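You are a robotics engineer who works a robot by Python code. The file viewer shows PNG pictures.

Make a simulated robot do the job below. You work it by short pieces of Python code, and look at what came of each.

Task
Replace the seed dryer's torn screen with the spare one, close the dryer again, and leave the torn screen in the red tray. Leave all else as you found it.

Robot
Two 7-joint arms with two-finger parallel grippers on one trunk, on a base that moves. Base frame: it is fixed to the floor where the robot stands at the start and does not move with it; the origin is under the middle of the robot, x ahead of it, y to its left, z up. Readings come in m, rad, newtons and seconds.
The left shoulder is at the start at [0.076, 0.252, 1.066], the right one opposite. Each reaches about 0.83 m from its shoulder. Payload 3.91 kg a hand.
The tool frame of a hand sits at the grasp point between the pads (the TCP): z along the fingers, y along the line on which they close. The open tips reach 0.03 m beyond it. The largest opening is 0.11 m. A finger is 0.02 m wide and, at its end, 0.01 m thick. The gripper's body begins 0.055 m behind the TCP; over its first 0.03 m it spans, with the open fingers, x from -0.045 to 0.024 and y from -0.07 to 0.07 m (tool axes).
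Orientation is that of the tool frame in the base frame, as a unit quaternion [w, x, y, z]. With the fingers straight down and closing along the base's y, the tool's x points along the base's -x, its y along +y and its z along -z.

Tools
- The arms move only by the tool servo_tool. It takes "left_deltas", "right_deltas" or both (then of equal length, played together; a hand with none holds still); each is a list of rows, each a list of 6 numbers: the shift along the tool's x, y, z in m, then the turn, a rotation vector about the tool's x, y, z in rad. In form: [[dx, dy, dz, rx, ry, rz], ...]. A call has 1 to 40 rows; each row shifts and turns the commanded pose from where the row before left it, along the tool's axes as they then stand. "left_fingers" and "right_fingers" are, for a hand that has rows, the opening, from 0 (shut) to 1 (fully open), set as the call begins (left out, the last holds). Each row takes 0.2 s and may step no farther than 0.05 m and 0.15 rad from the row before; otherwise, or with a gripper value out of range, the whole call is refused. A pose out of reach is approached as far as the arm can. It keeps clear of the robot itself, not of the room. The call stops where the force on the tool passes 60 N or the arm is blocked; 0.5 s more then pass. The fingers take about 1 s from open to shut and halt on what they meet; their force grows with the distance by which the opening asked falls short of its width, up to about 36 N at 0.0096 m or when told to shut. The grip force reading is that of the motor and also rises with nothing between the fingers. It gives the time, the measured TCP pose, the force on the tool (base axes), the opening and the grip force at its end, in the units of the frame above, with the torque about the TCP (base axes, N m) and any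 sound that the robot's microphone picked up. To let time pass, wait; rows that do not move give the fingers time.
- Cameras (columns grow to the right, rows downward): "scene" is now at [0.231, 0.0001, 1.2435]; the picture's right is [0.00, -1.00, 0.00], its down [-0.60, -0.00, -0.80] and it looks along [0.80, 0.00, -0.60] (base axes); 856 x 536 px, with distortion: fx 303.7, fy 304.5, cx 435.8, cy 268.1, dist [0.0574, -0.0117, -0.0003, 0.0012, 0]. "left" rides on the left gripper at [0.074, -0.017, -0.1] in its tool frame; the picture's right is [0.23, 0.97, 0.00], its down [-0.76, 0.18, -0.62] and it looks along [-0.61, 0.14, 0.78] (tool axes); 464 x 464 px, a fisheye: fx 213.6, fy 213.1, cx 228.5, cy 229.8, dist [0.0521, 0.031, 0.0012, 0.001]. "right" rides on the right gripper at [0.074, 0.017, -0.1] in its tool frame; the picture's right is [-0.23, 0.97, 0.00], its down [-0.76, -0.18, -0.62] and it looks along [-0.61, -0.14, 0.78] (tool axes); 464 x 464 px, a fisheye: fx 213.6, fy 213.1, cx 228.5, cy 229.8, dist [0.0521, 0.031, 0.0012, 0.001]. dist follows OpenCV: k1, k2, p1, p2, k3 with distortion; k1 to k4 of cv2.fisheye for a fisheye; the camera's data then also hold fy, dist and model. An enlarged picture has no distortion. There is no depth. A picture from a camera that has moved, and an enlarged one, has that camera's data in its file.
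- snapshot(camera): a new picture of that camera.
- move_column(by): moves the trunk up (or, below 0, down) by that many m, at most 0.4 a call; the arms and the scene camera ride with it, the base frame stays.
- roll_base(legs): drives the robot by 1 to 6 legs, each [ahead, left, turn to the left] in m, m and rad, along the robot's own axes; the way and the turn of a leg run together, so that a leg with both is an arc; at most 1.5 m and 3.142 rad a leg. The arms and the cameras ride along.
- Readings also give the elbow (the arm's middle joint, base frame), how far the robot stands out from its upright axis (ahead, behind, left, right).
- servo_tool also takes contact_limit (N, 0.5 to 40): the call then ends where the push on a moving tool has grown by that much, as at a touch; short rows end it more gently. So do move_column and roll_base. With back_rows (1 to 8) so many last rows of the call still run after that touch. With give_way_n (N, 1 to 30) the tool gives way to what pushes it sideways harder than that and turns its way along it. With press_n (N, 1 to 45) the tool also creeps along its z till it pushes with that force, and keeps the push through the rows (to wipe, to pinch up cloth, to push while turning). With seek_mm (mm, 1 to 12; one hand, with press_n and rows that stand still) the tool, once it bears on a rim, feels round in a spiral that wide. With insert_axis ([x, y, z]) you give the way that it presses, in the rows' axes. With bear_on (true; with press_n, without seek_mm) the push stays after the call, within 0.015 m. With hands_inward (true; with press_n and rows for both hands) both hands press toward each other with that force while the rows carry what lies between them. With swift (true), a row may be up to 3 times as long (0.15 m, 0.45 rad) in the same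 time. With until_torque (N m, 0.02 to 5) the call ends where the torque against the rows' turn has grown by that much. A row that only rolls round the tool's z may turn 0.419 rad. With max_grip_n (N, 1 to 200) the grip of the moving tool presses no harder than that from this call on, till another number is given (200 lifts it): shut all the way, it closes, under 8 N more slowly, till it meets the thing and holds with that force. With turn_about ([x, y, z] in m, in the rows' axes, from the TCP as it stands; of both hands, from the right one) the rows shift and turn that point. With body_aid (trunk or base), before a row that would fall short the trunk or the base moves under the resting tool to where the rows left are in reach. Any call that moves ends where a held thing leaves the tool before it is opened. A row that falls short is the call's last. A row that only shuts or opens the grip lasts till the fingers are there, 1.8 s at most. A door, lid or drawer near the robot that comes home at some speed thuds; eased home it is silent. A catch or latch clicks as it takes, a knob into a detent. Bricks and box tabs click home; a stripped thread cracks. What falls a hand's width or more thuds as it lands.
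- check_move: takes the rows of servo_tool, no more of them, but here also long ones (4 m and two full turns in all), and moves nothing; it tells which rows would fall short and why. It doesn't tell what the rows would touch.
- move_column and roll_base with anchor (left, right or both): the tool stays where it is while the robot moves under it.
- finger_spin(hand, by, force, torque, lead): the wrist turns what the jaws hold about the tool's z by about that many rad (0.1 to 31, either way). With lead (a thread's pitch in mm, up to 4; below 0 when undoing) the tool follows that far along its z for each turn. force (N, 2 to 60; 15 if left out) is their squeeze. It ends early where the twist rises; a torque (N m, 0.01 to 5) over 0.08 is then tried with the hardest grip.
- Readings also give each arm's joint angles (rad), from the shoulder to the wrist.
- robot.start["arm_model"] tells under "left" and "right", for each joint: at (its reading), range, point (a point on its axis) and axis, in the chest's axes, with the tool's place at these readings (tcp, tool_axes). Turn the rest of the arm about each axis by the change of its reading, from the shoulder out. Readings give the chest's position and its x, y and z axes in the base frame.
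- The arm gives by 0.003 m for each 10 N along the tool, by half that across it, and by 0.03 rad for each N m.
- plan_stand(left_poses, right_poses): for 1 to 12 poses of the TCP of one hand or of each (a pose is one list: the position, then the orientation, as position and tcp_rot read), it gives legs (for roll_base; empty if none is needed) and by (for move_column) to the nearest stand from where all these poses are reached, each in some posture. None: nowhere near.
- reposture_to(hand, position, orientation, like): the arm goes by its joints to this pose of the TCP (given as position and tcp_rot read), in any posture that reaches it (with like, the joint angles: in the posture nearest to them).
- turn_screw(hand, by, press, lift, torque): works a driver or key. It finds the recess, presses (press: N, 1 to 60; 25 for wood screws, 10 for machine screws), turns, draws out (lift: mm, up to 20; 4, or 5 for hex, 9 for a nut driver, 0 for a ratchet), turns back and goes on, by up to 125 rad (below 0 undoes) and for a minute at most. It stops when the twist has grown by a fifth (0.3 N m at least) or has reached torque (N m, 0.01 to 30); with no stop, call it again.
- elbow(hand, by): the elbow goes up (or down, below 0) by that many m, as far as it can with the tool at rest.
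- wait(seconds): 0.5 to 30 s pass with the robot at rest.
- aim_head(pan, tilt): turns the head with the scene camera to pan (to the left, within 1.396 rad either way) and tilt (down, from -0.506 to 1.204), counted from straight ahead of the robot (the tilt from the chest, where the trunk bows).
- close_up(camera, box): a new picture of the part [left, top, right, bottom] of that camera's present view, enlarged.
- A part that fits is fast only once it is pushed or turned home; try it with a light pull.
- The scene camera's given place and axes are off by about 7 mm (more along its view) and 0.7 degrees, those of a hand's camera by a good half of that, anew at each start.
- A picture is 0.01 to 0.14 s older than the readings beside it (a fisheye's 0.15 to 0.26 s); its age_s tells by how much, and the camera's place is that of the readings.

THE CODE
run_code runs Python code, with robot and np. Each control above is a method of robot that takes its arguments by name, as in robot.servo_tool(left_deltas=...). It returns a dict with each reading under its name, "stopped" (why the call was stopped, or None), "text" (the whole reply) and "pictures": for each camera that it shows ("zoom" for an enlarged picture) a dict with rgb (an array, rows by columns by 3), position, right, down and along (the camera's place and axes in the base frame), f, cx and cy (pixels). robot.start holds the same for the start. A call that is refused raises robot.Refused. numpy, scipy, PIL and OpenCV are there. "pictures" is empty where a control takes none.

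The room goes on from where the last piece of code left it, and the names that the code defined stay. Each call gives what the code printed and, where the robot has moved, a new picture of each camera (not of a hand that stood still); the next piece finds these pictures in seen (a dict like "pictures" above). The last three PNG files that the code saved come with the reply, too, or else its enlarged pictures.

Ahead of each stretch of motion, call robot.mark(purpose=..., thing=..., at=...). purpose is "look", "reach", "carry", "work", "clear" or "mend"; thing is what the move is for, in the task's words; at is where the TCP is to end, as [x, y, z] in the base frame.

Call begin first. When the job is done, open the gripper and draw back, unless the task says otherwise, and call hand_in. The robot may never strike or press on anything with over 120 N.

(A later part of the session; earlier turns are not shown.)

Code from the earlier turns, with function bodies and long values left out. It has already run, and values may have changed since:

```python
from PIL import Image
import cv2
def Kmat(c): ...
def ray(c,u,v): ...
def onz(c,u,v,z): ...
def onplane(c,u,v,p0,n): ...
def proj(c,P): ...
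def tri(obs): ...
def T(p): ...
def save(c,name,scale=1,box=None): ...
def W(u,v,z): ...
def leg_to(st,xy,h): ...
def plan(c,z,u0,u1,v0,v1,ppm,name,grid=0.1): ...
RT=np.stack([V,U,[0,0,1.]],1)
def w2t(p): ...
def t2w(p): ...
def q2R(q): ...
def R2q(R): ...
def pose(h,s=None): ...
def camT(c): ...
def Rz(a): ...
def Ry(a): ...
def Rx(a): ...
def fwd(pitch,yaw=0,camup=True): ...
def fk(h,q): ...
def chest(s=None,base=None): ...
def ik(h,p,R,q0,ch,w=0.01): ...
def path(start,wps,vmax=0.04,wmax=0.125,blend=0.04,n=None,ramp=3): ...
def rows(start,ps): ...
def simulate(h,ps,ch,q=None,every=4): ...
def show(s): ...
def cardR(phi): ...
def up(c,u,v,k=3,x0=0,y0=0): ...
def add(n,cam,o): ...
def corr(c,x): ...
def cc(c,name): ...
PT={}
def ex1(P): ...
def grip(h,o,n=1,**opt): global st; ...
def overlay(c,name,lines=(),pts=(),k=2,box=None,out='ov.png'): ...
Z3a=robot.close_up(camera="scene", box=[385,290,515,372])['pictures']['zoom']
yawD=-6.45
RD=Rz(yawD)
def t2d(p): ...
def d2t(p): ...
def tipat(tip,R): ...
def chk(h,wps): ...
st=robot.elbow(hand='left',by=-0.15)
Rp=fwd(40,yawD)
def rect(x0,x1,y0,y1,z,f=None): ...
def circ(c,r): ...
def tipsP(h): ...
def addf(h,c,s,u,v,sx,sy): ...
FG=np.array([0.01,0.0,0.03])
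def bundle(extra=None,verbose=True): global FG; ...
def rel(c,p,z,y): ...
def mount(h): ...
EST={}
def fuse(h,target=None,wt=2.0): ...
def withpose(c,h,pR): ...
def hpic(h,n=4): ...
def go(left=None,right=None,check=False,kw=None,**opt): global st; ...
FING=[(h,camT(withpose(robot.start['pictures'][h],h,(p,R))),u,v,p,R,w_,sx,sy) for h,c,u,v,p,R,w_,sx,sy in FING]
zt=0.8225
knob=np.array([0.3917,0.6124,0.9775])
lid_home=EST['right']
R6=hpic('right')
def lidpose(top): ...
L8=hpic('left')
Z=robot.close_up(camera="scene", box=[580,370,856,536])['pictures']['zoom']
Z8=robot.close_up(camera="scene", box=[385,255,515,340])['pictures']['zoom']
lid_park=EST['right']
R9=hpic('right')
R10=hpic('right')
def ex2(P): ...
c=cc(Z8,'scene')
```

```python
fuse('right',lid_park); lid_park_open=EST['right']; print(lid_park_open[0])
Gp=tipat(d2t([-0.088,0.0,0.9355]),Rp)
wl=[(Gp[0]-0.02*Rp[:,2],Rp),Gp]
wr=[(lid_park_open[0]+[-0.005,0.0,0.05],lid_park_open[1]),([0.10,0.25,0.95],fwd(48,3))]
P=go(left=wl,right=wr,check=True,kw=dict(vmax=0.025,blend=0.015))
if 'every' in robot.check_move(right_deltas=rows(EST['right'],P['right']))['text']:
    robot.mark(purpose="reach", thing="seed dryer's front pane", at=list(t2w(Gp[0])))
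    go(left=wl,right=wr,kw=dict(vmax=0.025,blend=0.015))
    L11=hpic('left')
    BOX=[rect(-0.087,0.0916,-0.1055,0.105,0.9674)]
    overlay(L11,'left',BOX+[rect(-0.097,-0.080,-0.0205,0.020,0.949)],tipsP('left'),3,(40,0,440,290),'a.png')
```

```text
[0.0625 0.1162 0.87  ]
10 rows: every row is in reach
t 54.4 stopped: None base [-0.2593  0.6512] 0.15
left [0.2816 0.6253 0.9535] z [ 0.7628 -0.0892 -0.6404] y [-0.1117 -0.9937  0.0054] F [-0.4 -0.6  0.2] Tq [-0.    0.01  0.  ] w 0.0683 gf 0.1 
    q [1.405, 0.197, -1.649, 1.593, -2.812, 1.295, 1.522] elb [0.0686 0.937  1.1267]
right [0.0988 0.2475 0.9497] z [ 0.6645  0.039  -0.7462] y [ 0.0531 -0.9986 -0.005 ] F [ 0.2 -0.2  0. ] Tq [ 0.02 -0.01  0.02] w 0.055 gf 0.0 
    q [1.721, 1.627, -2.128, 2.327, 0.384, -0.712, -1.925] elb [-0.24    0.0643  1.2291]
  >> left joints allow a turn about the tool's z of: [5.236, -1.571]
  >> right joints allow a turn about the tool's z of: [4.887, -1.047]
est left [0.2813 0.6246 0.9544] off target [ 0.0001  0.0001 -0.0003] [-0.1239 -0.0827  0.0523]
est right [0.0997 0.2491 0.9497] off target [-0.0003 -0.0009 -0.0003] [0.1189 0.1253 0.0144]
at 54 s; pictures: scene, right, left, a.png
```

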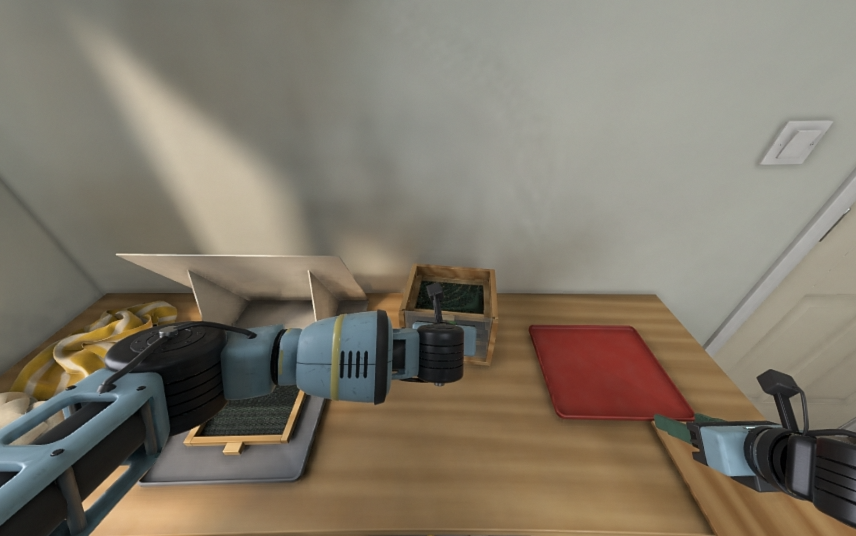

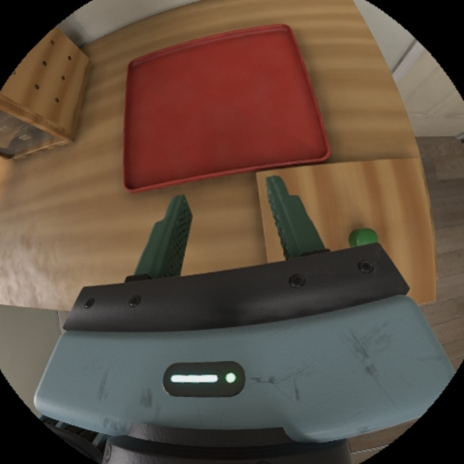

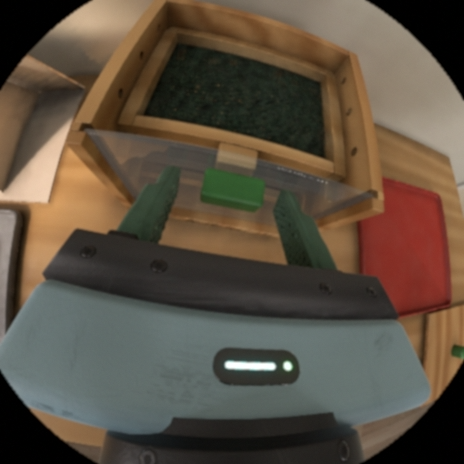

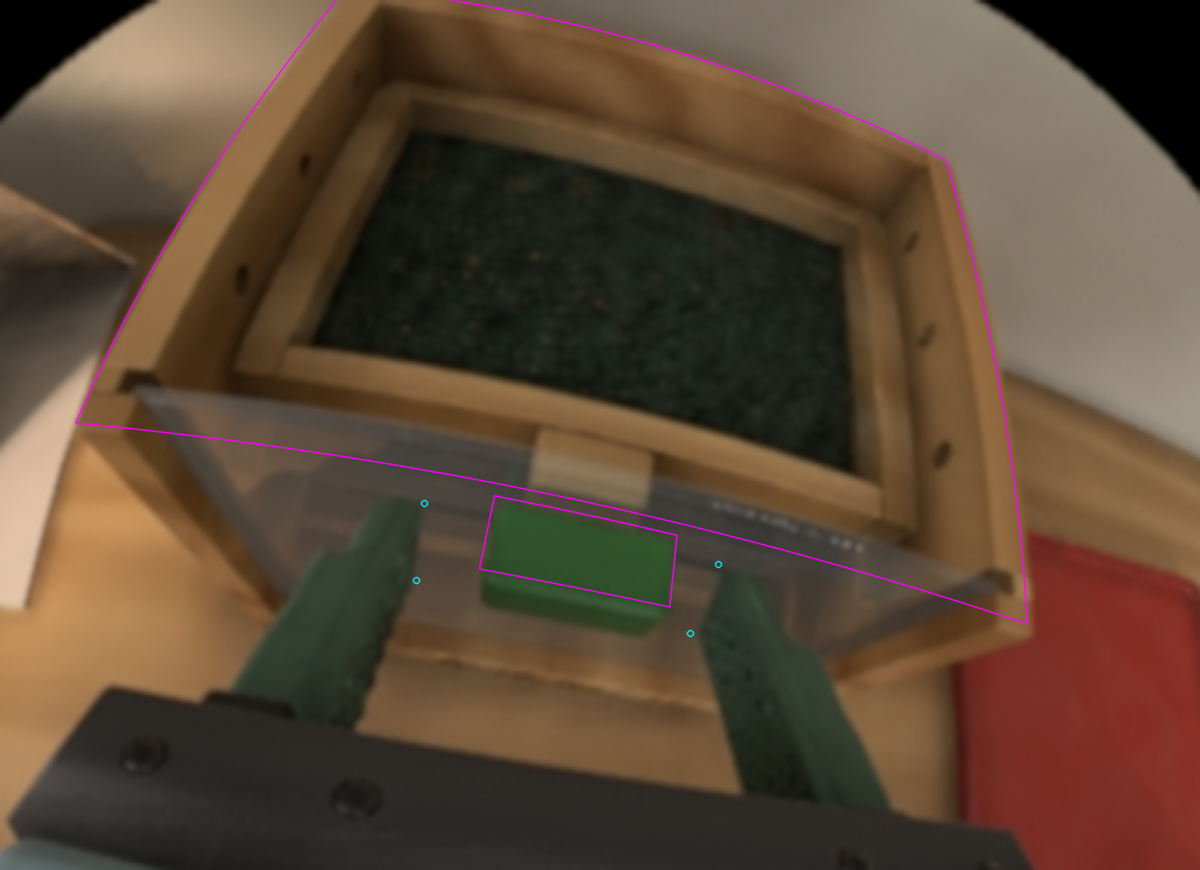

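```python
grip('left',0.0); fuse('left',EST['left'],3); pane_home=EST['left']; L12=hpic('left')
overlay(L12,'left',BOX,[],3,(40,0,440,290),'a.png')
if 0.034<st['left_gripper_width']<0.044:
    top=(pane_home[0]+0.0006*RD[:,0]+[0,0,0.143],pane_home[1])
    robot.mark(purpose="work", thing="seed dryer's front pane", at=list(t2w(top[0])))
    go(left=[top],kw=dict(vmax=0.005,ramp=1),contact_limit=8)
    L13=hpic('left'); pane_top=EST['left']
    overlay(L13,'left',BOX,[],3,(40,0,440,290),'b.png')
```

```text
t 55.5 stopped: None base [-0.2593  0.6512] 0.15
left [0.2823 0.6245 0.955 ] z [ 0.7632 -0.0885 -0.6401] y [-0.1101 -0.9939  0.0061] F [-0.4  0.6 -0.1] Tq [ 0.06  0.02 -0.01] w 0.0394 gf 36.4 
    q [1.407, 0.195, -1.648, 1.592, -2.812, 1.295, 1.52] elb [0.0669 0.9367 1.1289]
right [0.0986 0.2472 0.9496] z [ 0.6639  0.0407 -0.7467] y [ 0.0537 -0.9985 -0.0067] F [-0.2 -0.9  0.3] Tq [ 0.01 -0.01  0.  ] w 0.055 gf 0.1 
    q [1.721, 1.627, -2.128, 2.325, 0.386, -0.71, -1.927] elb [-0.24    0.0643  1.2291]
  >> left joints allow a turn about the tool's z of: [5.236, -1.571]
t 61.8 stopped: None base [-0.2593  0.6512] 0.15
left [0.2835 0.6268 1.0977] z [ 0.7624 -0.084  -0.6417] y [-0.1062 -0.9943  0.004 ] F [ 0.7  0.  -1.5] Tq [-0.03  0.06 -0.01] w 0.0394 gf 35.7 
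    q [1.623, 0.218, -1.496, 1.717, -2.555, 1.466, 1.403] elb [0.0862 0.9456 1.2035]
right [0.0987 0.2473 0.9496] z [ 0.6615  0.0419 -0.7488] y [ 0.0548 -0.9985 -0.0075] F [-0.7  0.7  1. ] Tq [ 0.02  0.01 -0.01] w 0.055 gf 0.1 
    q [1.719, 1.625, -2.129, 2.323, 0.384, -0.709, -1.923] elb [-0.24    0.0643  1.2291]
  >> left joints allow a turn about the tool's z of: [4.538, -1.92]
est left [0.2825 0.625  1.0977] off target [0.0006 0.0006 0.    ] [-0.0171  0.0158  0.0825]
at 62 s; pictures: scene, left, a.png, b.png
```

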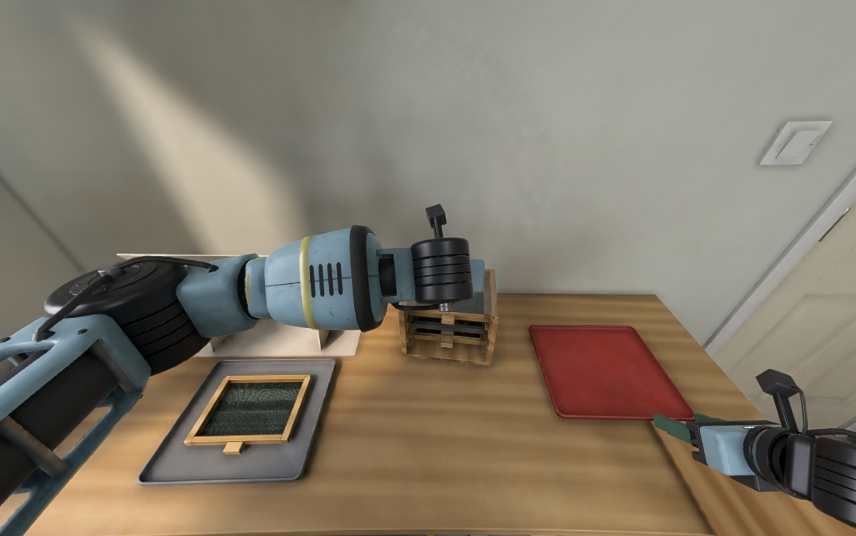

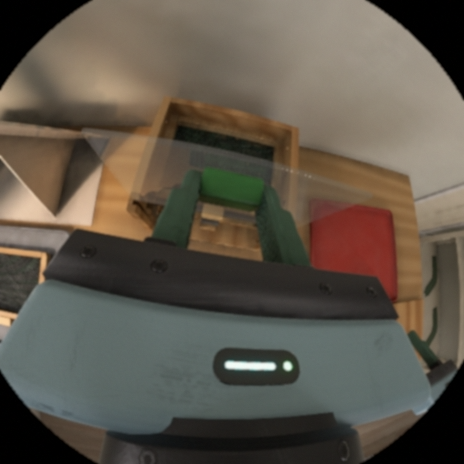

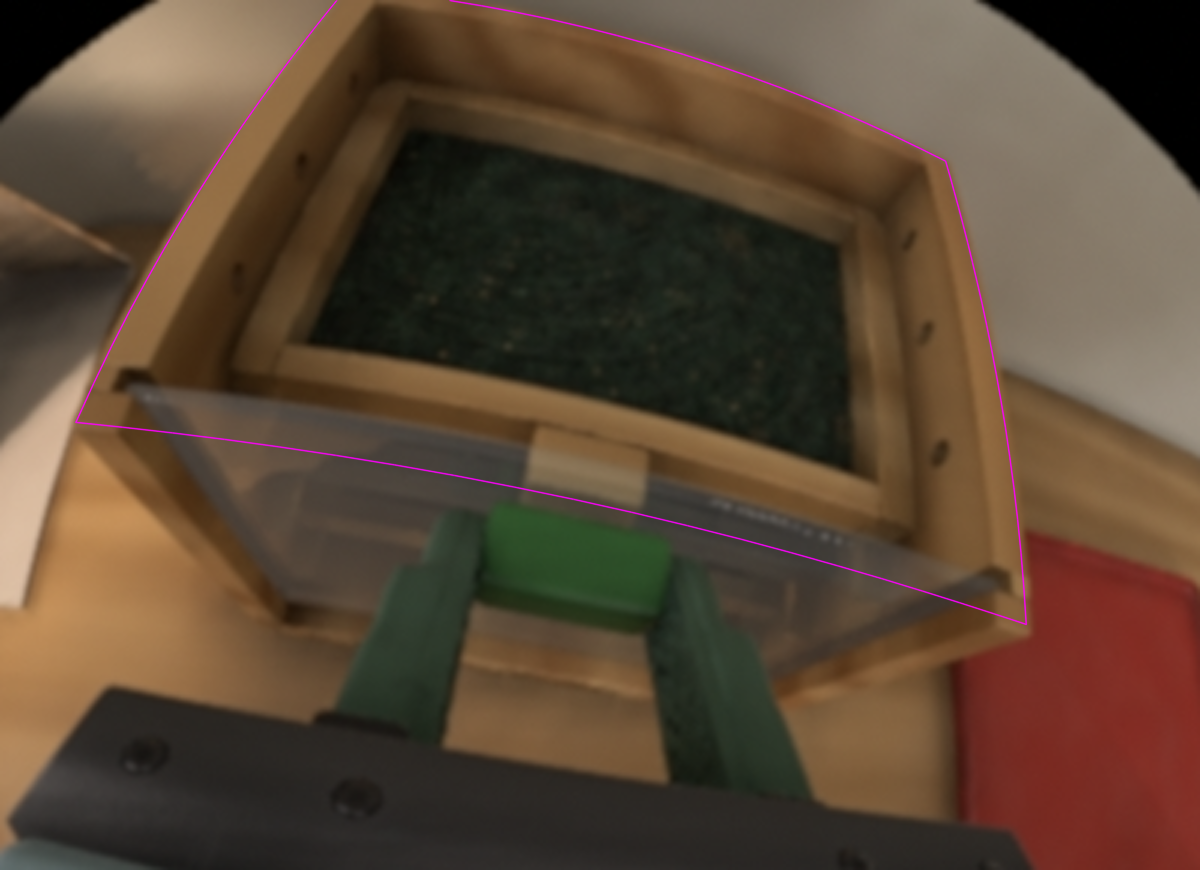

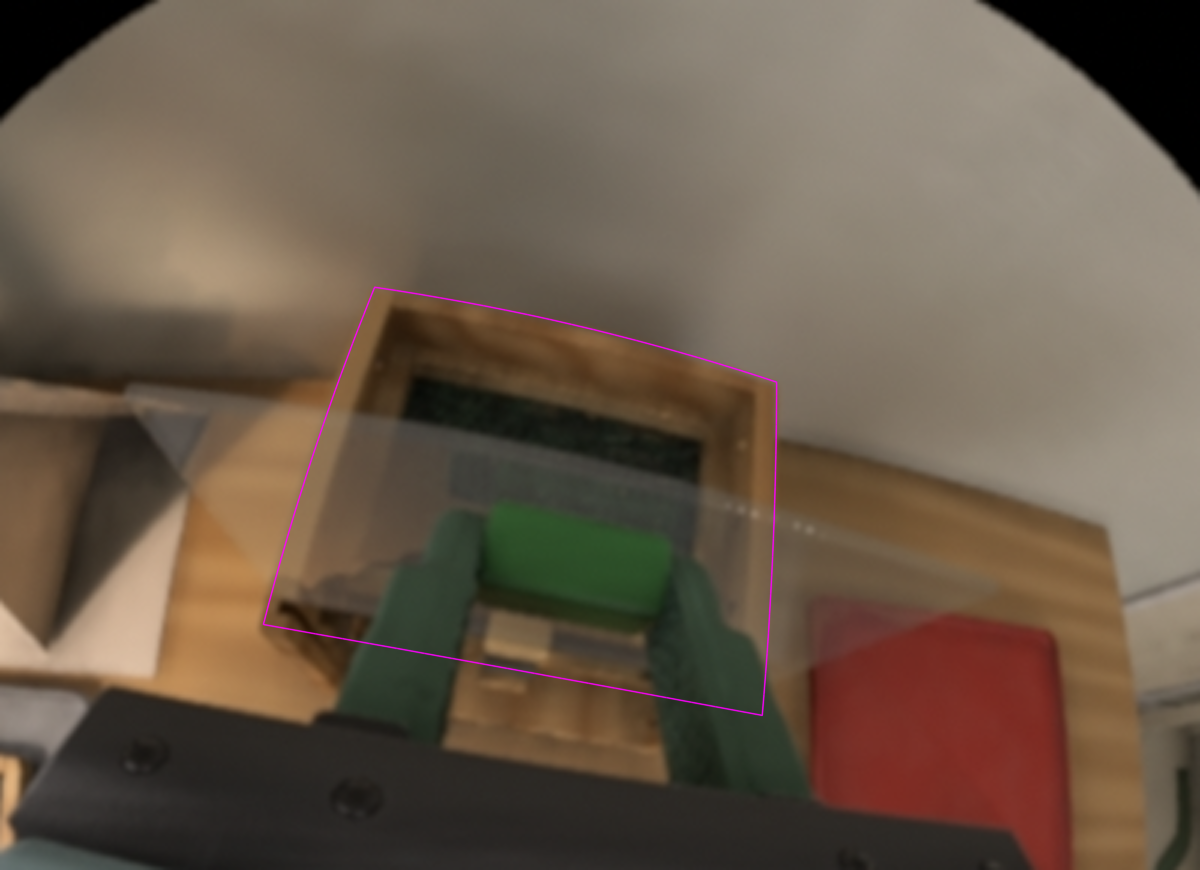

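```python
def zoom(box,n=3,cam='scene'):
    cs=[robot.close_up(camera=cam, box=box)['pictures']['zoom'] for _ in range(n)]
    d=dict(cs[0]); d['rgb']=np.mean([np.array(c['rgb'],float) for c in cs],0).round().astype(np.uint8); return d
def bright(c,name,g=0.6,k=1):
    im=(255*(np.array(c['rgb'])/255.)**g).astype(np.uint8); Image.fromarray(cv2.resize(im,None,fx=k,fy=k,interpolation=cv2.INTER_CUBIC)).save(name)
Z13=zoom([385,290,515,372]); bright(Z13,'a.png',0.7,1.5); st_top=st
```

```text
at 62 s; pictures: a.png
```

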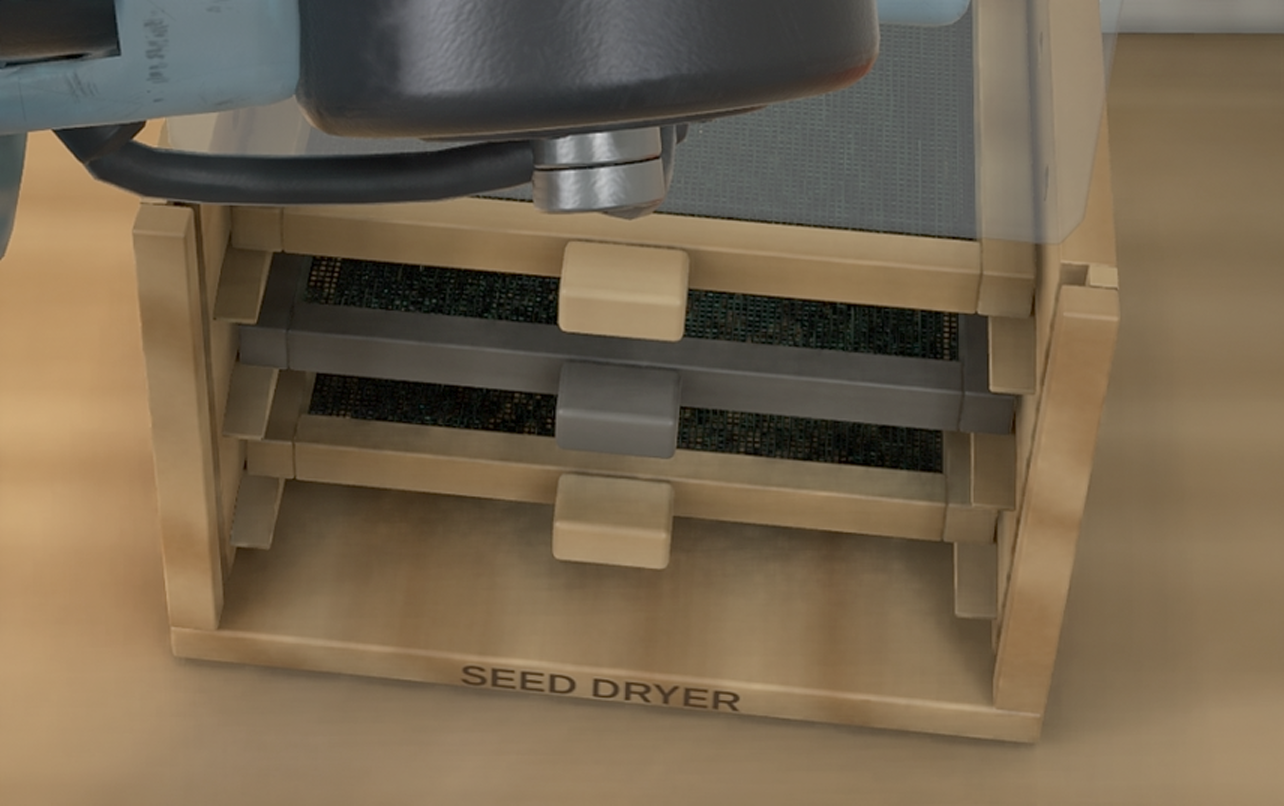

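```python
c=cc(Z13,'scene'); f=lambda u,v:up(Z13,u,v,1.5)[1:]
for n,(u,v) in dict(top_t=(700,243),top_b=(700,289),mid_t=(700,371),mid_b=(700,407),low_t=(700,484),low_b=(700,517),midL=(237,364),midR=(1013,434),topL=(232,248),topR=(1031,317),lowL=(245,473),lowR=(993,542),tabL=(563,361),tabR=(683,371)).items(): print(n,t2d(onplane(c,*f(u,v),d2t([-0.0545,0,0]),RD[:,0])))
for n,(u,v) in dict(tabFL=(556,411),tabFR=(677,421)).items(): print(n,t2d(onz(c,*f(u,v),0.902)))
for n,(u,v) in dict(railR=(1015,509),railRi=(972,505),railL=(223,435),railLi=(263,438)).items(): print(n,t2d(onz(c,*f(u,v),0.886)))
Rs=fwd(32,yawD)
Gs=tipat(d2t([-0.062,0,0.899]),Rs)
chk('right',[(Gs[0]-0.07*RD[:,0]+[0,0,0.01],Rs),Gs,(Gs[0]-0.18*RD[:,0],Rs),tipat([0.13,0.45,0.89],fwd(32,0)),tipat([0.215,0.28,0.86],fwd(32,0)),tipat([0.215,0.28,0.835],fwd(32,0))])
print(robot.plan_stand(right_poses=[list(t2w(p))+R2q(RT@R) for p,R in [Gs,(Gs[0]-0.18*RD[:,0],Rs),tipat([0.118,1.01,0.836],fwd(32,0))]])['text'])
chk('left',[(pane_top[0]+[0,0,0.03],pane_top[1]),([0.21,1.0,1.17],pane_top[1])])
```

```text
top_t [-0.0545 -0.0166  0.9442]
top_b [-0.0545 -0.0173  0.9293]
mid_t [-0.0545 -0.0186  0.9019]
mid_b [-0.0545 -0.0192  0.8894]
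low_t [-0.0545 -0.0205  0.8617]
low_b [-0.0545 -0.021   0.8495]
midL [-0.0545  0.0916  0.8897]
midR [-0.0545 -0.0924  0.8899]
topL [-0.0545  0.0908  0.9294]
topR [-0.0545 -0.0921  0.9297]
lowL [-0.0545  0.0915  0.85  ]
lowR [-0.0545 -0.0919  0.8504]
tabL [-0.0545  0.0135  0.9011]
tabR [-0.0545 -0.0147  0.9013]
tabFL [-0.0706  0.0136  0.902 ]
tabFR [-0.0703 -0.0143  0.902 ]
railR [-0.0734 -0.0928  0.886 ]
railRi [-0.0734 -0.083   0.886 ]
railL [-0.0732  0.0916  0.886 ]
railLi [-0.073   0.0821  0.886 ]
every row is in reach
legs: [[-0.075, 0.225, 0.0], [0.0, 0.0, 0.262]]
by: 0.0
every row is in reach
at 62 s; pictures: scene
```

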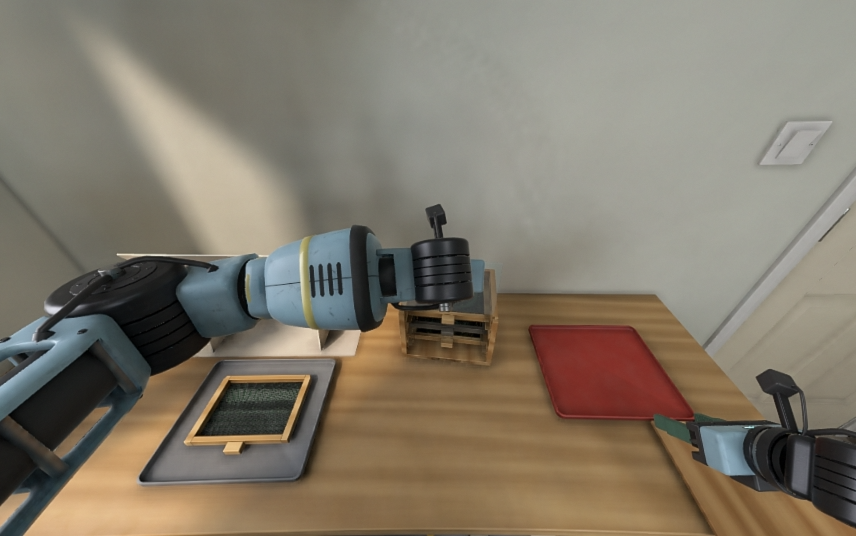

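```python
Gs=tipat(d2t([-0.0587,-0.0004,0.8993]),Rs)
hold=(np.array([0.21,1.0,1.17]),pane_top[1])
wl=[(pane_top[0]+[0,0,0.035],pane_top[1]),hold]
wr=[([0.12,0.42,0.95],fwd(40,0)),(Gs[0]-0.06*RD[:,0]+[0,0,0.005],Rs)]
robot.mark(purpose="reach", thing="torn screen", at=list(t2w(Gs[0])))
go(left=wl,right=wr,right_fingers=0.46,kw=dict(vmax=0.033,blend=0.025))
R14=hpic('right')
TAB=[rect(-0.071,-0.0545,-0.0145,0.0137,0.902),[d2t([-0.0545,0.0916,0.890]),d2t([-0.0545,-0.0924,0.890])]]
overlay(R14,'right',BOX+TAB,tipsP('right'),3,(30,0,430,290),'a.png')
bright(R14,'b.png',0.6,2)
```

```text
t 65.4 stopped: None base [-0.2593  0.6512] 0.15
left [0.2107 0.999  1.1712] z [ 0.7624 -0.084  -0.6417] y [-0.1062 -0.9943  0.004 ] F [ 0.  -0.3 -0.9] Tq [-0.01  0.02  0.01] w 0.0394 gf 35.6 
    q [1.63, 1.396, -1.271, 2.243, -2.103, 1.087, 0.857] elb [-0.1569  1.226   1.2442]
right [0.246  0.6289 0.9181] z [ 0.843  -0.0879 -0.5308] y [-0.1054 -0.9944 -0.0027] F [-0.7 -0.7  0.5] Tq [-0.    0.03  0.  ] w 0.0504 gf 0.0 
    q [1.401, 0.213, -1.859, 1.689, 0.159, -1.517, -1.25] elb [0.0663 0.3567 1.1195]
  >> left joints allow a turn about the tool's z of: [3.84, -2.094]
  >> right joints allow a turn about the tool's z of: [4.189, -2.443]
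est left [0.2106 0.9995 1.1704] off target [ 0.0006 -0.0005  0.0004] [-0.0014  0.0162  0.0737]
est right [0.247  0.6282 0.9192] off target [-0.0013  0.0004 -0.001 ] [ 0.0913 -0.0034  0.1863]
at 65 s; pictures: scene, right, left, a.png, b.png
```

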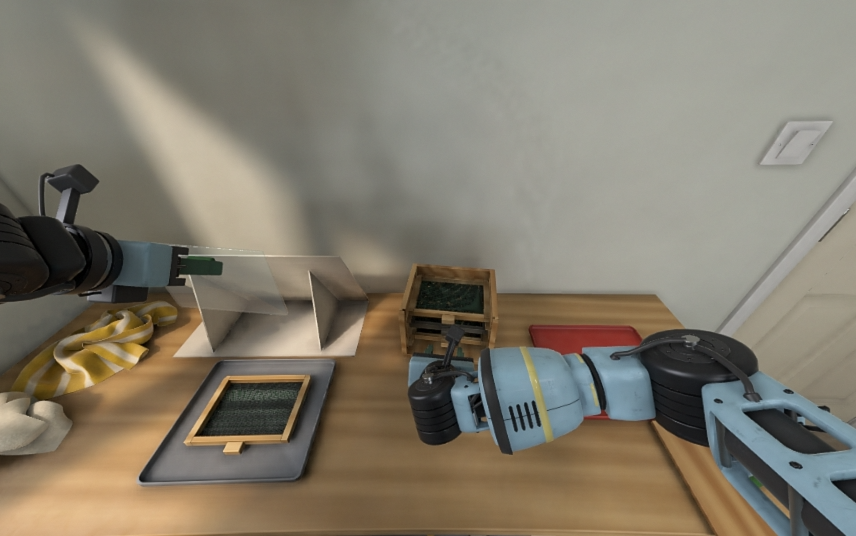

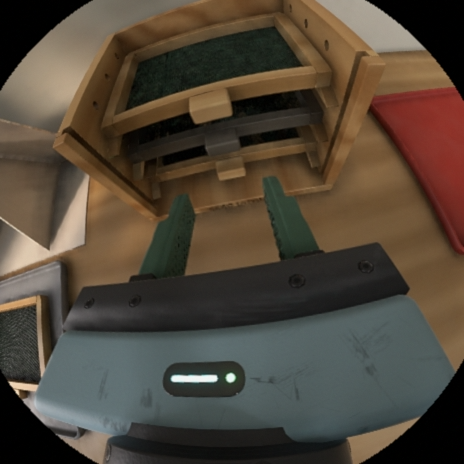

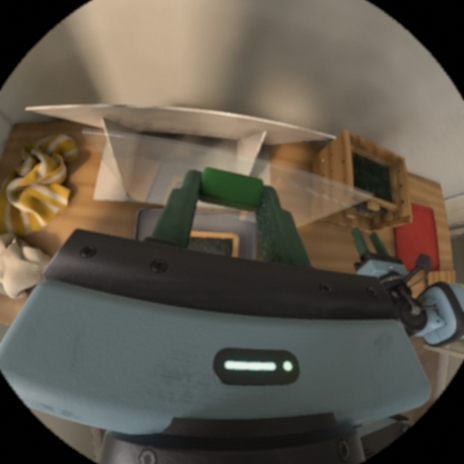

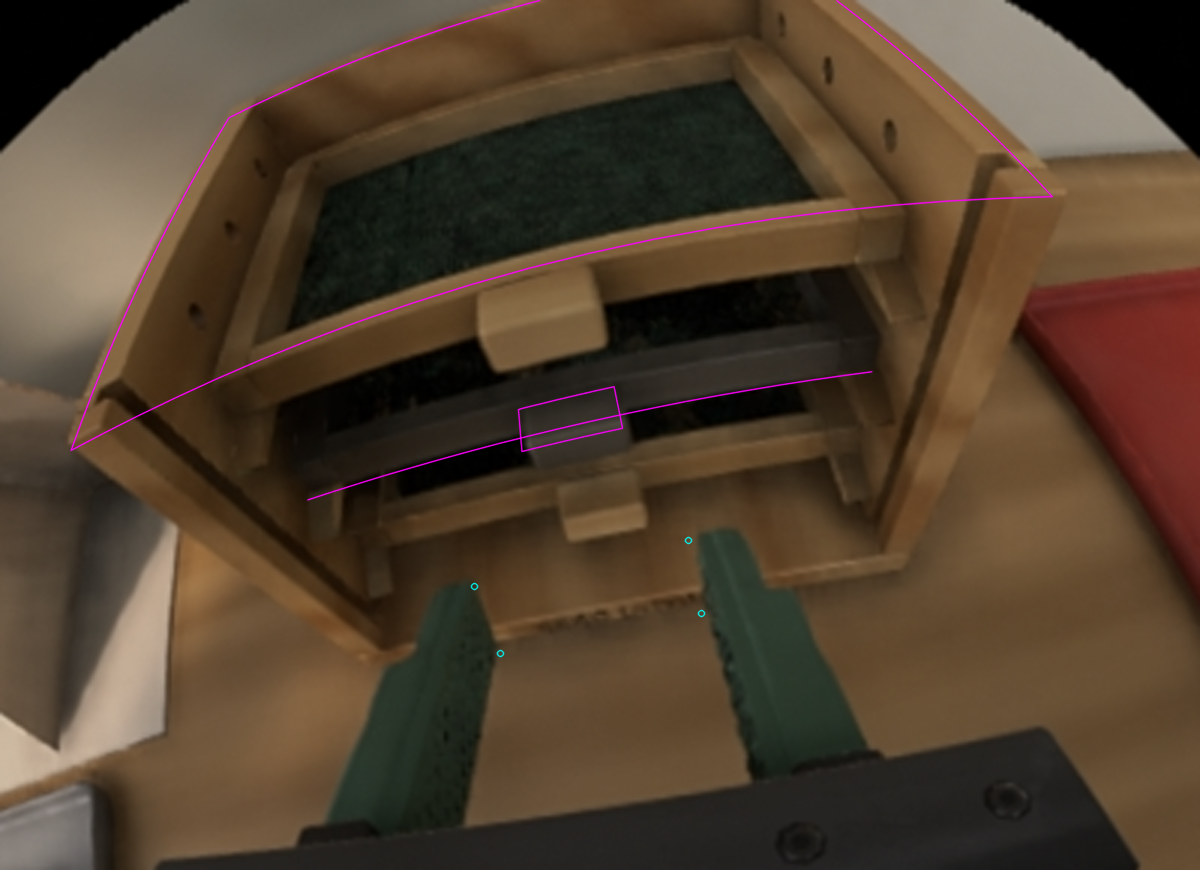

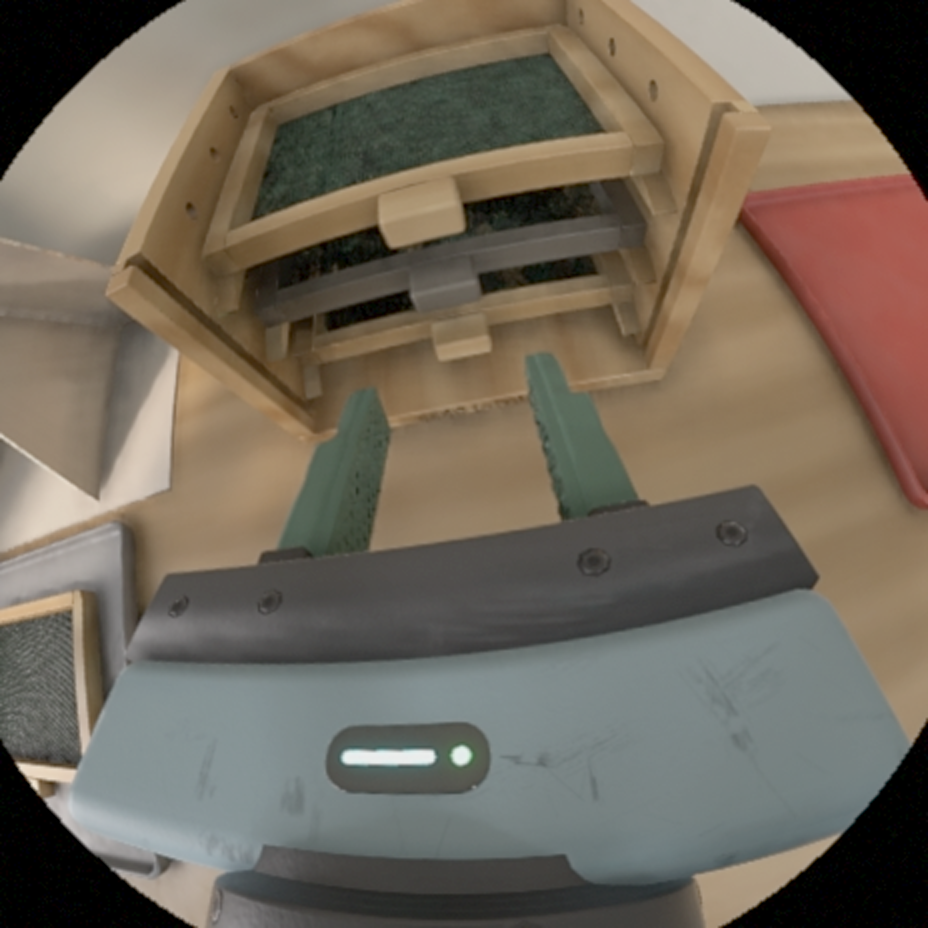

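```python
Z14=zoom([385,255,515,340]); bright(Z14,'b.png',0.7,1.2)
Gs=tipat(d2t([-0.0587,-0.0006,0.8993]),Rs)
go(right=[(Gs[0]-0.02*RD[:,0],Rs),Gs],kw=dict(vmax=0.015,blend=0.01))
R15=hpic('right')
overlay(R15,'right',BOX+TAB,tipsP('right'),3,(30,0,430,290),'a.png')
```

```text
t 67.2 stopped: None base [-0.2593  0.6512] 0.15
left [0.2106 0.9987 1.1712] z [ 0.7624 -0.084  -0.6417] y [-0.1062 -0.9943  0.004 ] F [-1.3 -0.1 -1.6] Tq [-0.02  0.03 -0.02] w 0.0394 gf 35.8 
    q [1.63, 1.396, -1.271, 2.243, -2.105, 1.087, 0.859] elb [-0.1555  1.2243  1.2427]
right [0.3093 0.6225 0.9163] z [ 0.8427 -0.0982 -0.5294] y [-0.117  -0.9931 -0.002 ] F [-0.1 -0.4  0.3] Tq [ 0.    0.05 -0.01] w 0.0504 gf 0.1 
    q [1.429, 0.182, -1.845, 1.468, 0.204, -1.332, -1.3] elb [0.0691 0.3697 1.132 ]
  >> right joints allow a turn about the tool's z of: [4.189, -2.269]
est right [0.3082 0.6214 0.9154] off target [0.0004 0.0006 0.0002] [ 0.0243 -0.0396 -0.1089]
at 67 s; pictures: scene, right, b.png, a.png
```

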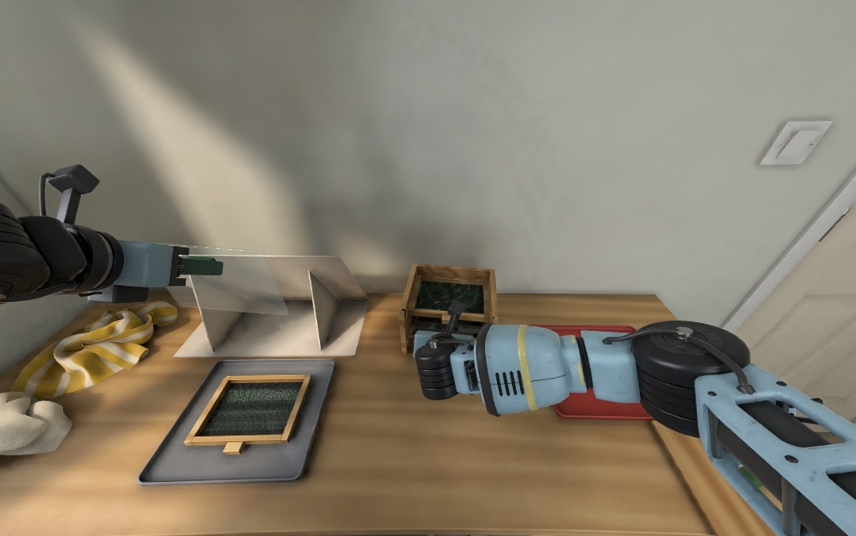

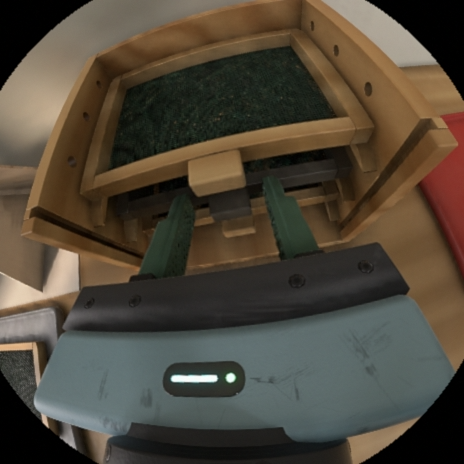

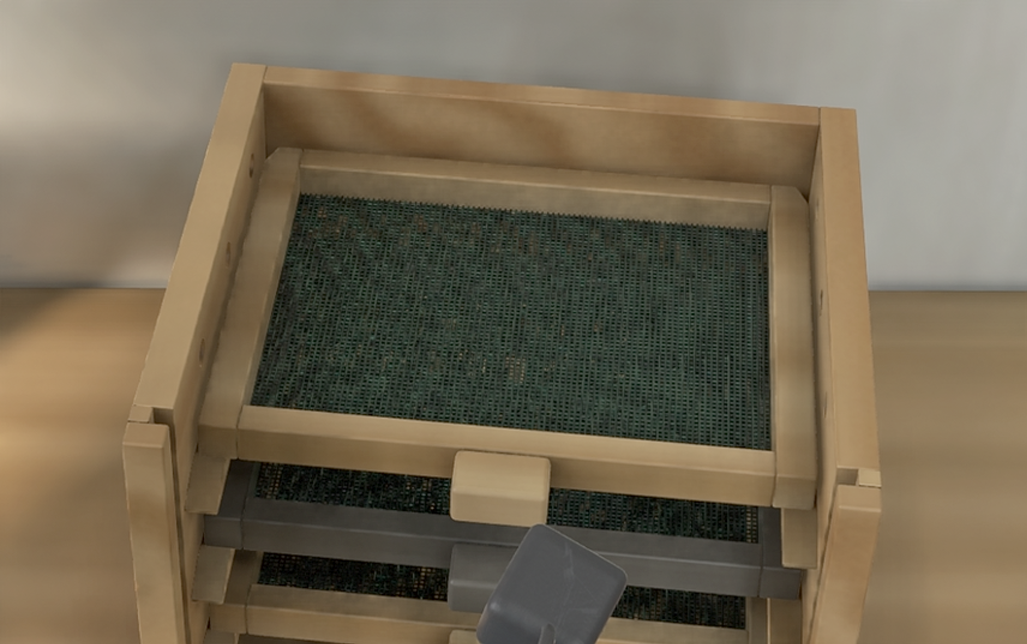

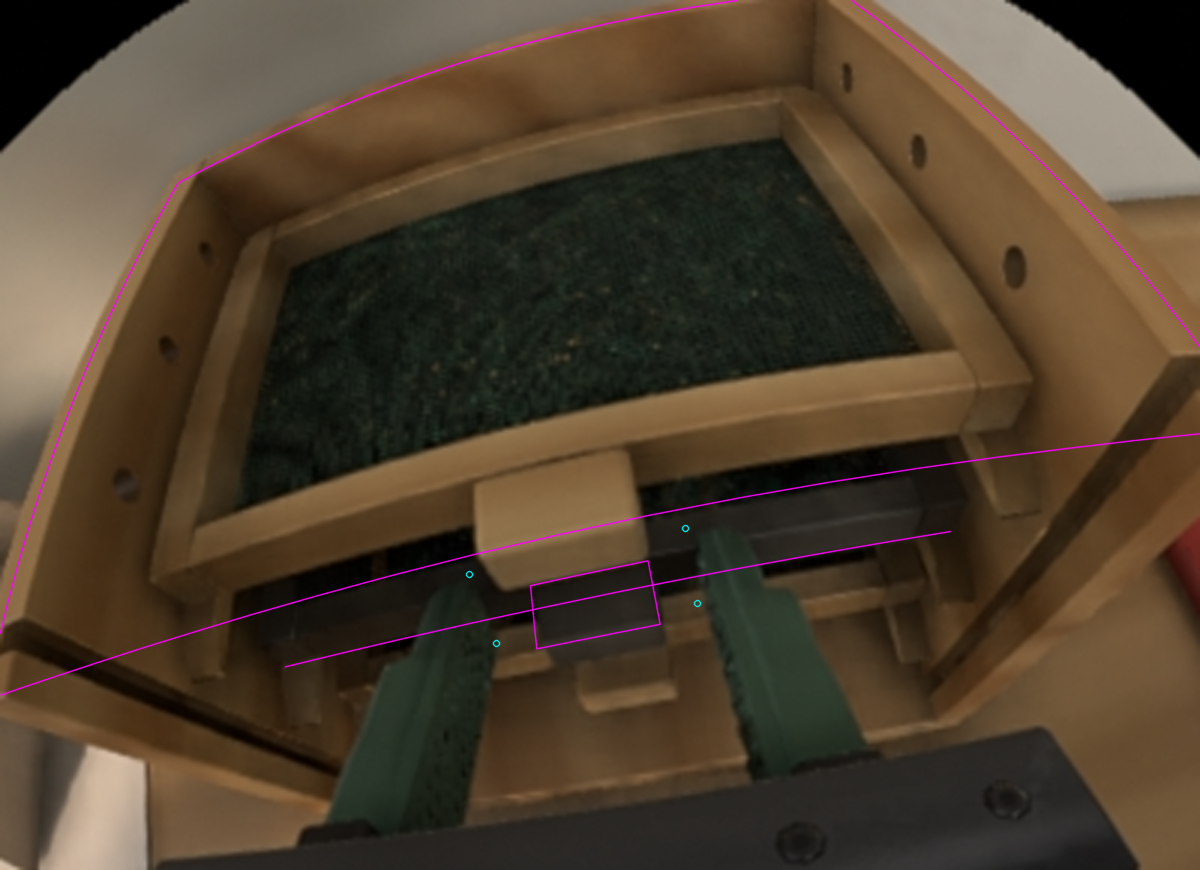

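```python
def tipsP(h):
    p,R=EST[h]; w_=st[h+'_gripper_width']/2+FG[1]
    return [p+R@np.array([sx*FG[0],sy*w_,FG[2]]) for sx in(-1,1) for sy in (-1,1)]
grip('right',0.0); fuse('right',EST['right'],3); scr_home=EST['right']; R16=hpic('right')
if 0.022<st['right_gripper_width']<0.032:
    tgt=(scr_home[0]-0.11*RD[:,0]+[0,0,0.0015],scr_home[1])
    robot.mark(purpose="work", thing="torn screen", at=list(t2w(tgt[0])))
    go(right=[tgt],kw=dict(vmax=0.005,ramp=1),contact_limit=6)
    R17=hpic('right'); bright(R17,'a.png',0.7,2)
```

```text
t 67.9 stopped: None base [-0.2593  0.6512] 0.15
left [0.2106 0.9988 1.1712] z [ 0.7624 -0.084  -0.6417] y [-0.1062 -0.9943  0.004 ] F [-0.1  0.3 -1.8] Tq [-0.01  0.05  0.02] w 0.0394 gf 35.7 
    q [1.63, 1.396, -1.271, 2.243, -2.105, 1.087, 0.859] elb [-0.1569  1.2267  1.2445]
right [0.3095 0.6226 0.9163] z [ 0.8427 -0.0982 -0.5294] y [-0.117  -0.9931 -0.002 ] F [0.5 0.5 0.1] Tq [-0.03  0.01 -0.03] w 0.0265 gf 36.3 
    q [1.429, 0.182, -1.845, 1.466, 0.204, -1.332, -1.3] elb [0.0691 0.3697 1.132 ]
  >> right joints allow a turn about the tool's z of: [4.189, -2.269]
t 72.9 stopped: None base [-0.2593  0.6512] 0.15
left [0.2106 0.9988 1.1713] z [ 0.7624 -0.084  -0.6417] y [-0.1062 -0.9943  0.004 ] F [ 0.1  0.3 -1.3] Tq [-0.02  0.03  0.01] w 0.0394 gf 36.1 
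    q [1.63, 1.396, -1.271, 2.243, -2.105, 1.087, 0.859] elb [-0.1569  1.2267  1.2445]
right [0.1982 0.6356 0.9174] z [ 0.8411 -0.0968 -0.5321] y [-0.1157 -0.9933 -0.0023] F [-2.  -0.3 -0.5] Tq [-0.    0.04 -0.01] w 0.0265 gf 35.6 
    q [1.367, 0.201, -1.878, 1.808, 0.129, -1.66, -1.204] elb [0.0585 0.3598 1.111 ]
  >> right joints allow a turn about the tool's z of: [4.189, -2.443]
est right [0.1987 0.6348 0.9171] off target [-0.0006  0.0006  0.0001] [ 0.0172  0.0517 -0.0459]
at 73 s; pictures: scene, right, a.png
```

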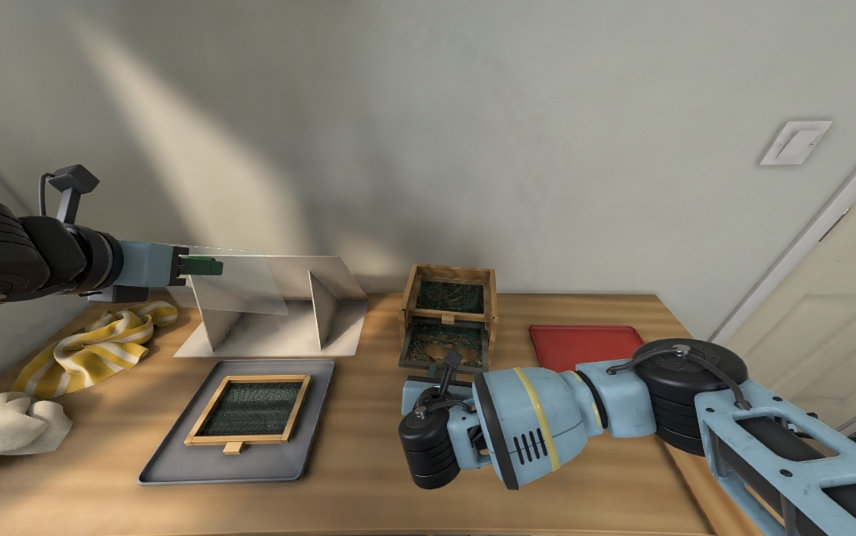

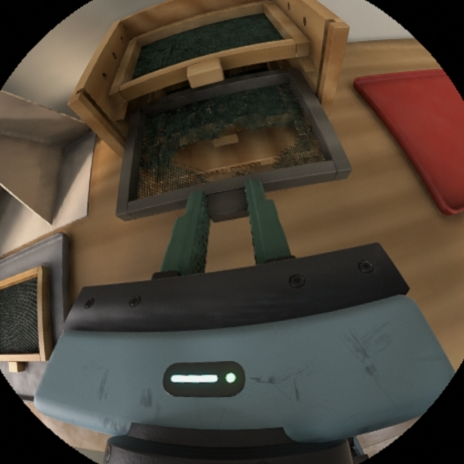

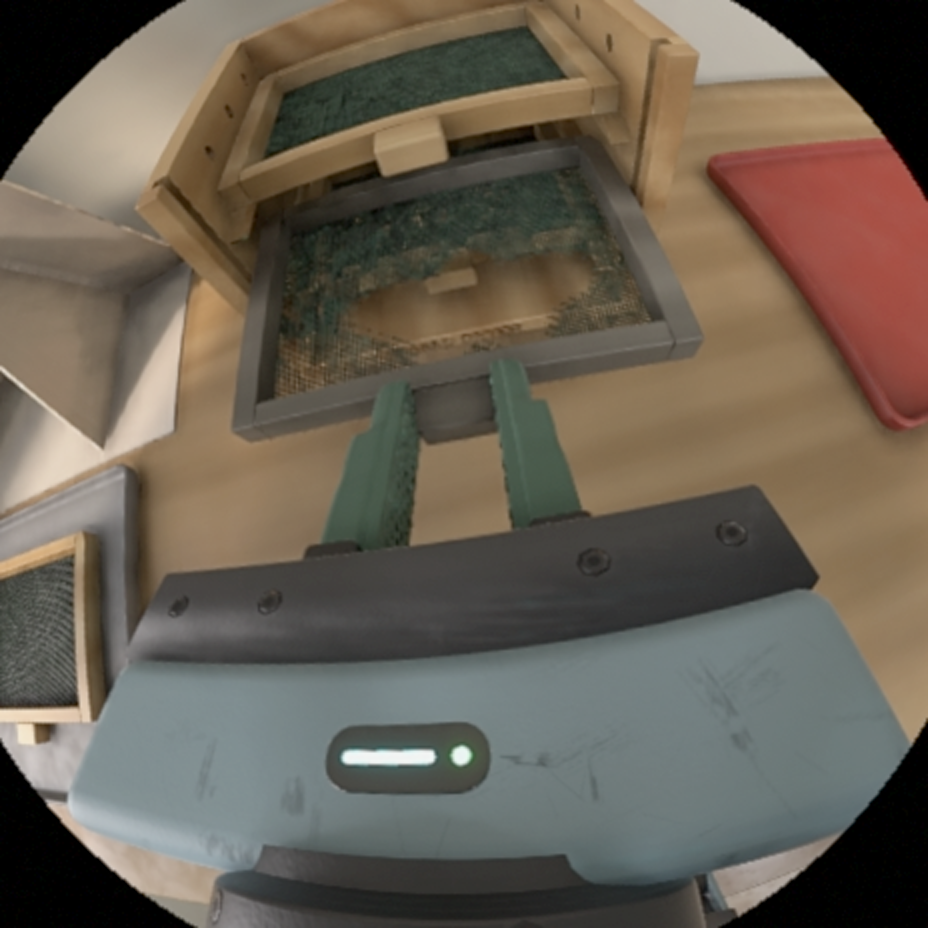

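```python
Rh=scr_home[1]
dz=scr_home[0][2]-0.890   # TCP above the screen's underside
tray=tipat([0.231,0.29,0],Rh)[0]; tray[2]=zt+0.003+dz
wr=[(scr_home[0]-0.20*RD[:,0]+[0,0,0.003],Rh),(scr_home[0]-0.195*RD[:,0]-0.21*RD[:,1]+[0,0,0.0],Rh),(tray+[0,0,0.045],Rh),(tray+[0,0,0.010],Rh)]
P=go(right=wr,check=True,kw=dict(vmax=0.025,blend=0.02))
loc=(np.array([d2t([0.082,y,0.89]) for y in (0.092,-0.092)])-scr_home[0])@Rh
print(np.array([np.r_[t2d(p+R@loc[0]),t2d(p+R@loc[1])[:2]] for p,R in P['right']]).round(3))
```

```text
23 rows: every row is in reach
[[-0.037  0.092  0.892 -0.037 -0.092]
 [-0.053  0.092  0.892 -0.053 -0.092]
 [-0.078  0.092  0.892 -0.078 -0.092]
 [-0.102  0.092  0.893 -0.102 -0.092]
 [-0.116  0.081  0.893 -0.116 -0.103]
 [-0.117  0.058  0.893 -0.117 -0.126]
 [-0.117  0.033  0.892 -0.117 -0.151]
 [-0.116  0.009  0.892 -0.116 -0.175]
 [-0.115 -0.016  0.891 -0.115 -0.2  ]
 [-0.115 -0.041  0.891 -0.115 -0.225]
 [-0.114 -0.065  0.891 -0.114 -0.249]
 [-0.114 -0.09   0.89  -0.114 -0.274]
 [-0.11  -0.113  0.89  -0.11  -0.297]
 [-0.098 -0.133  0.888 -0.098 -0.317]
 [-0.081 -0.15   0.885 -0.081 -0.334]
 [-0.063 -0.167  0.883 -0.063 -0.351]
 [-0.046 -0.185  0.88  -0.046 -0.369]
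 [-0.028 -0.202  0.877 -0.028 -0.386]
 [-0.011 -0.219  0.875 -0.011 -0.403]
 [ 0.006 -0.236  0.871  0.006 -0.42 ]
 [ 0.016 -0.245  0.859  0.016 -0.429]
 [ 0.017 -0.246  0.844  0.017 -0.43 ]
 [ 0.017 -0.246  0.836  0.017 -0.43 ]]
at 73 s; pictures: scene
```

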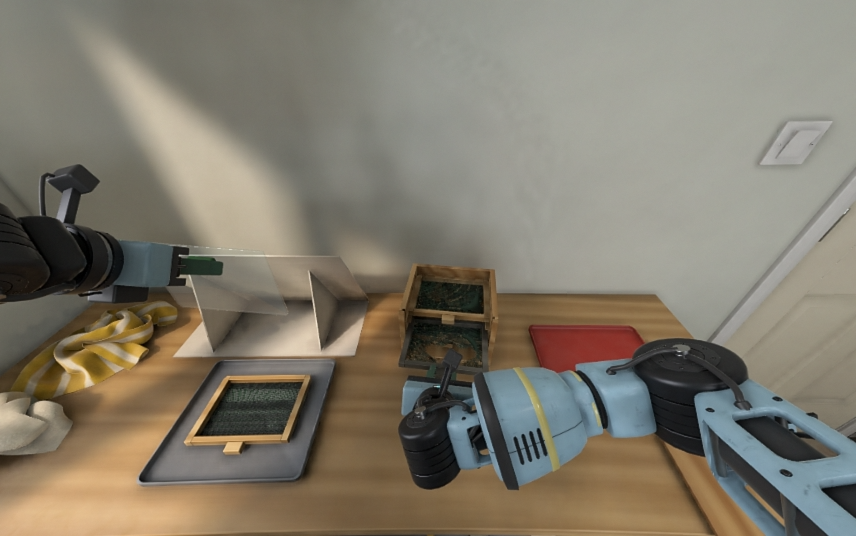

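```python
robot.mark(purpose="carry", thing="torn screen", at=list(t2w(tray)))
go(right=wr,kw=dict(vmax=0.025,blend=0.02))
R18=hpic('right')
Image.fromarray(cv2.resize(np.hstack([R17['rgb'][40:260,90:380],R18['rgb'][40:260,90:380]]),None,fx=2.3,fy=2.3,interpolation=cv2.INTER_CUBIC)).save('a.png')
```

```text
t 77.9 stopped: None base [-0.2593  0.6512] 0.15
left [0.2108 0.9986 1.1713] z [ 0.7624 -0.084  -0.6417] y [-0.1062 -0.9943  0.004 ] F [-0.1  0.9 -0.9] Tq [-0.    0.07  0.02] w 0.0394 gf 36.2 
    q [1.635, 1.396, -1.267, 2.246, -2.101, 1.089, 0.857] elb [-0.1557  1.2258  1.2417]
right [0.2081 0.2921 0.8617] z [ 0.8425 -0.0993 -0.5294] y [-0.117  -0.9931  0.    ] F [-0.3  1.5 -0.8] Tq [0.02 0.05 0.03] w 0.0265 gf 36.1 
    q [1.438, 1.065, -2.135, 1.929, -0.281, -0.983, -1.054] elb [-0.0783  0.1201  1.1733]
  >> right joints allow a turn about the tool's z of: [6.283, -2.094]
est right [0.2065 0.2923 0.8613] off target [ 0.0008 -0.0007  0.0002] [-0.0161  0.0552 -0.0623]
at 78 s; pictures: scene, right, a.png
```

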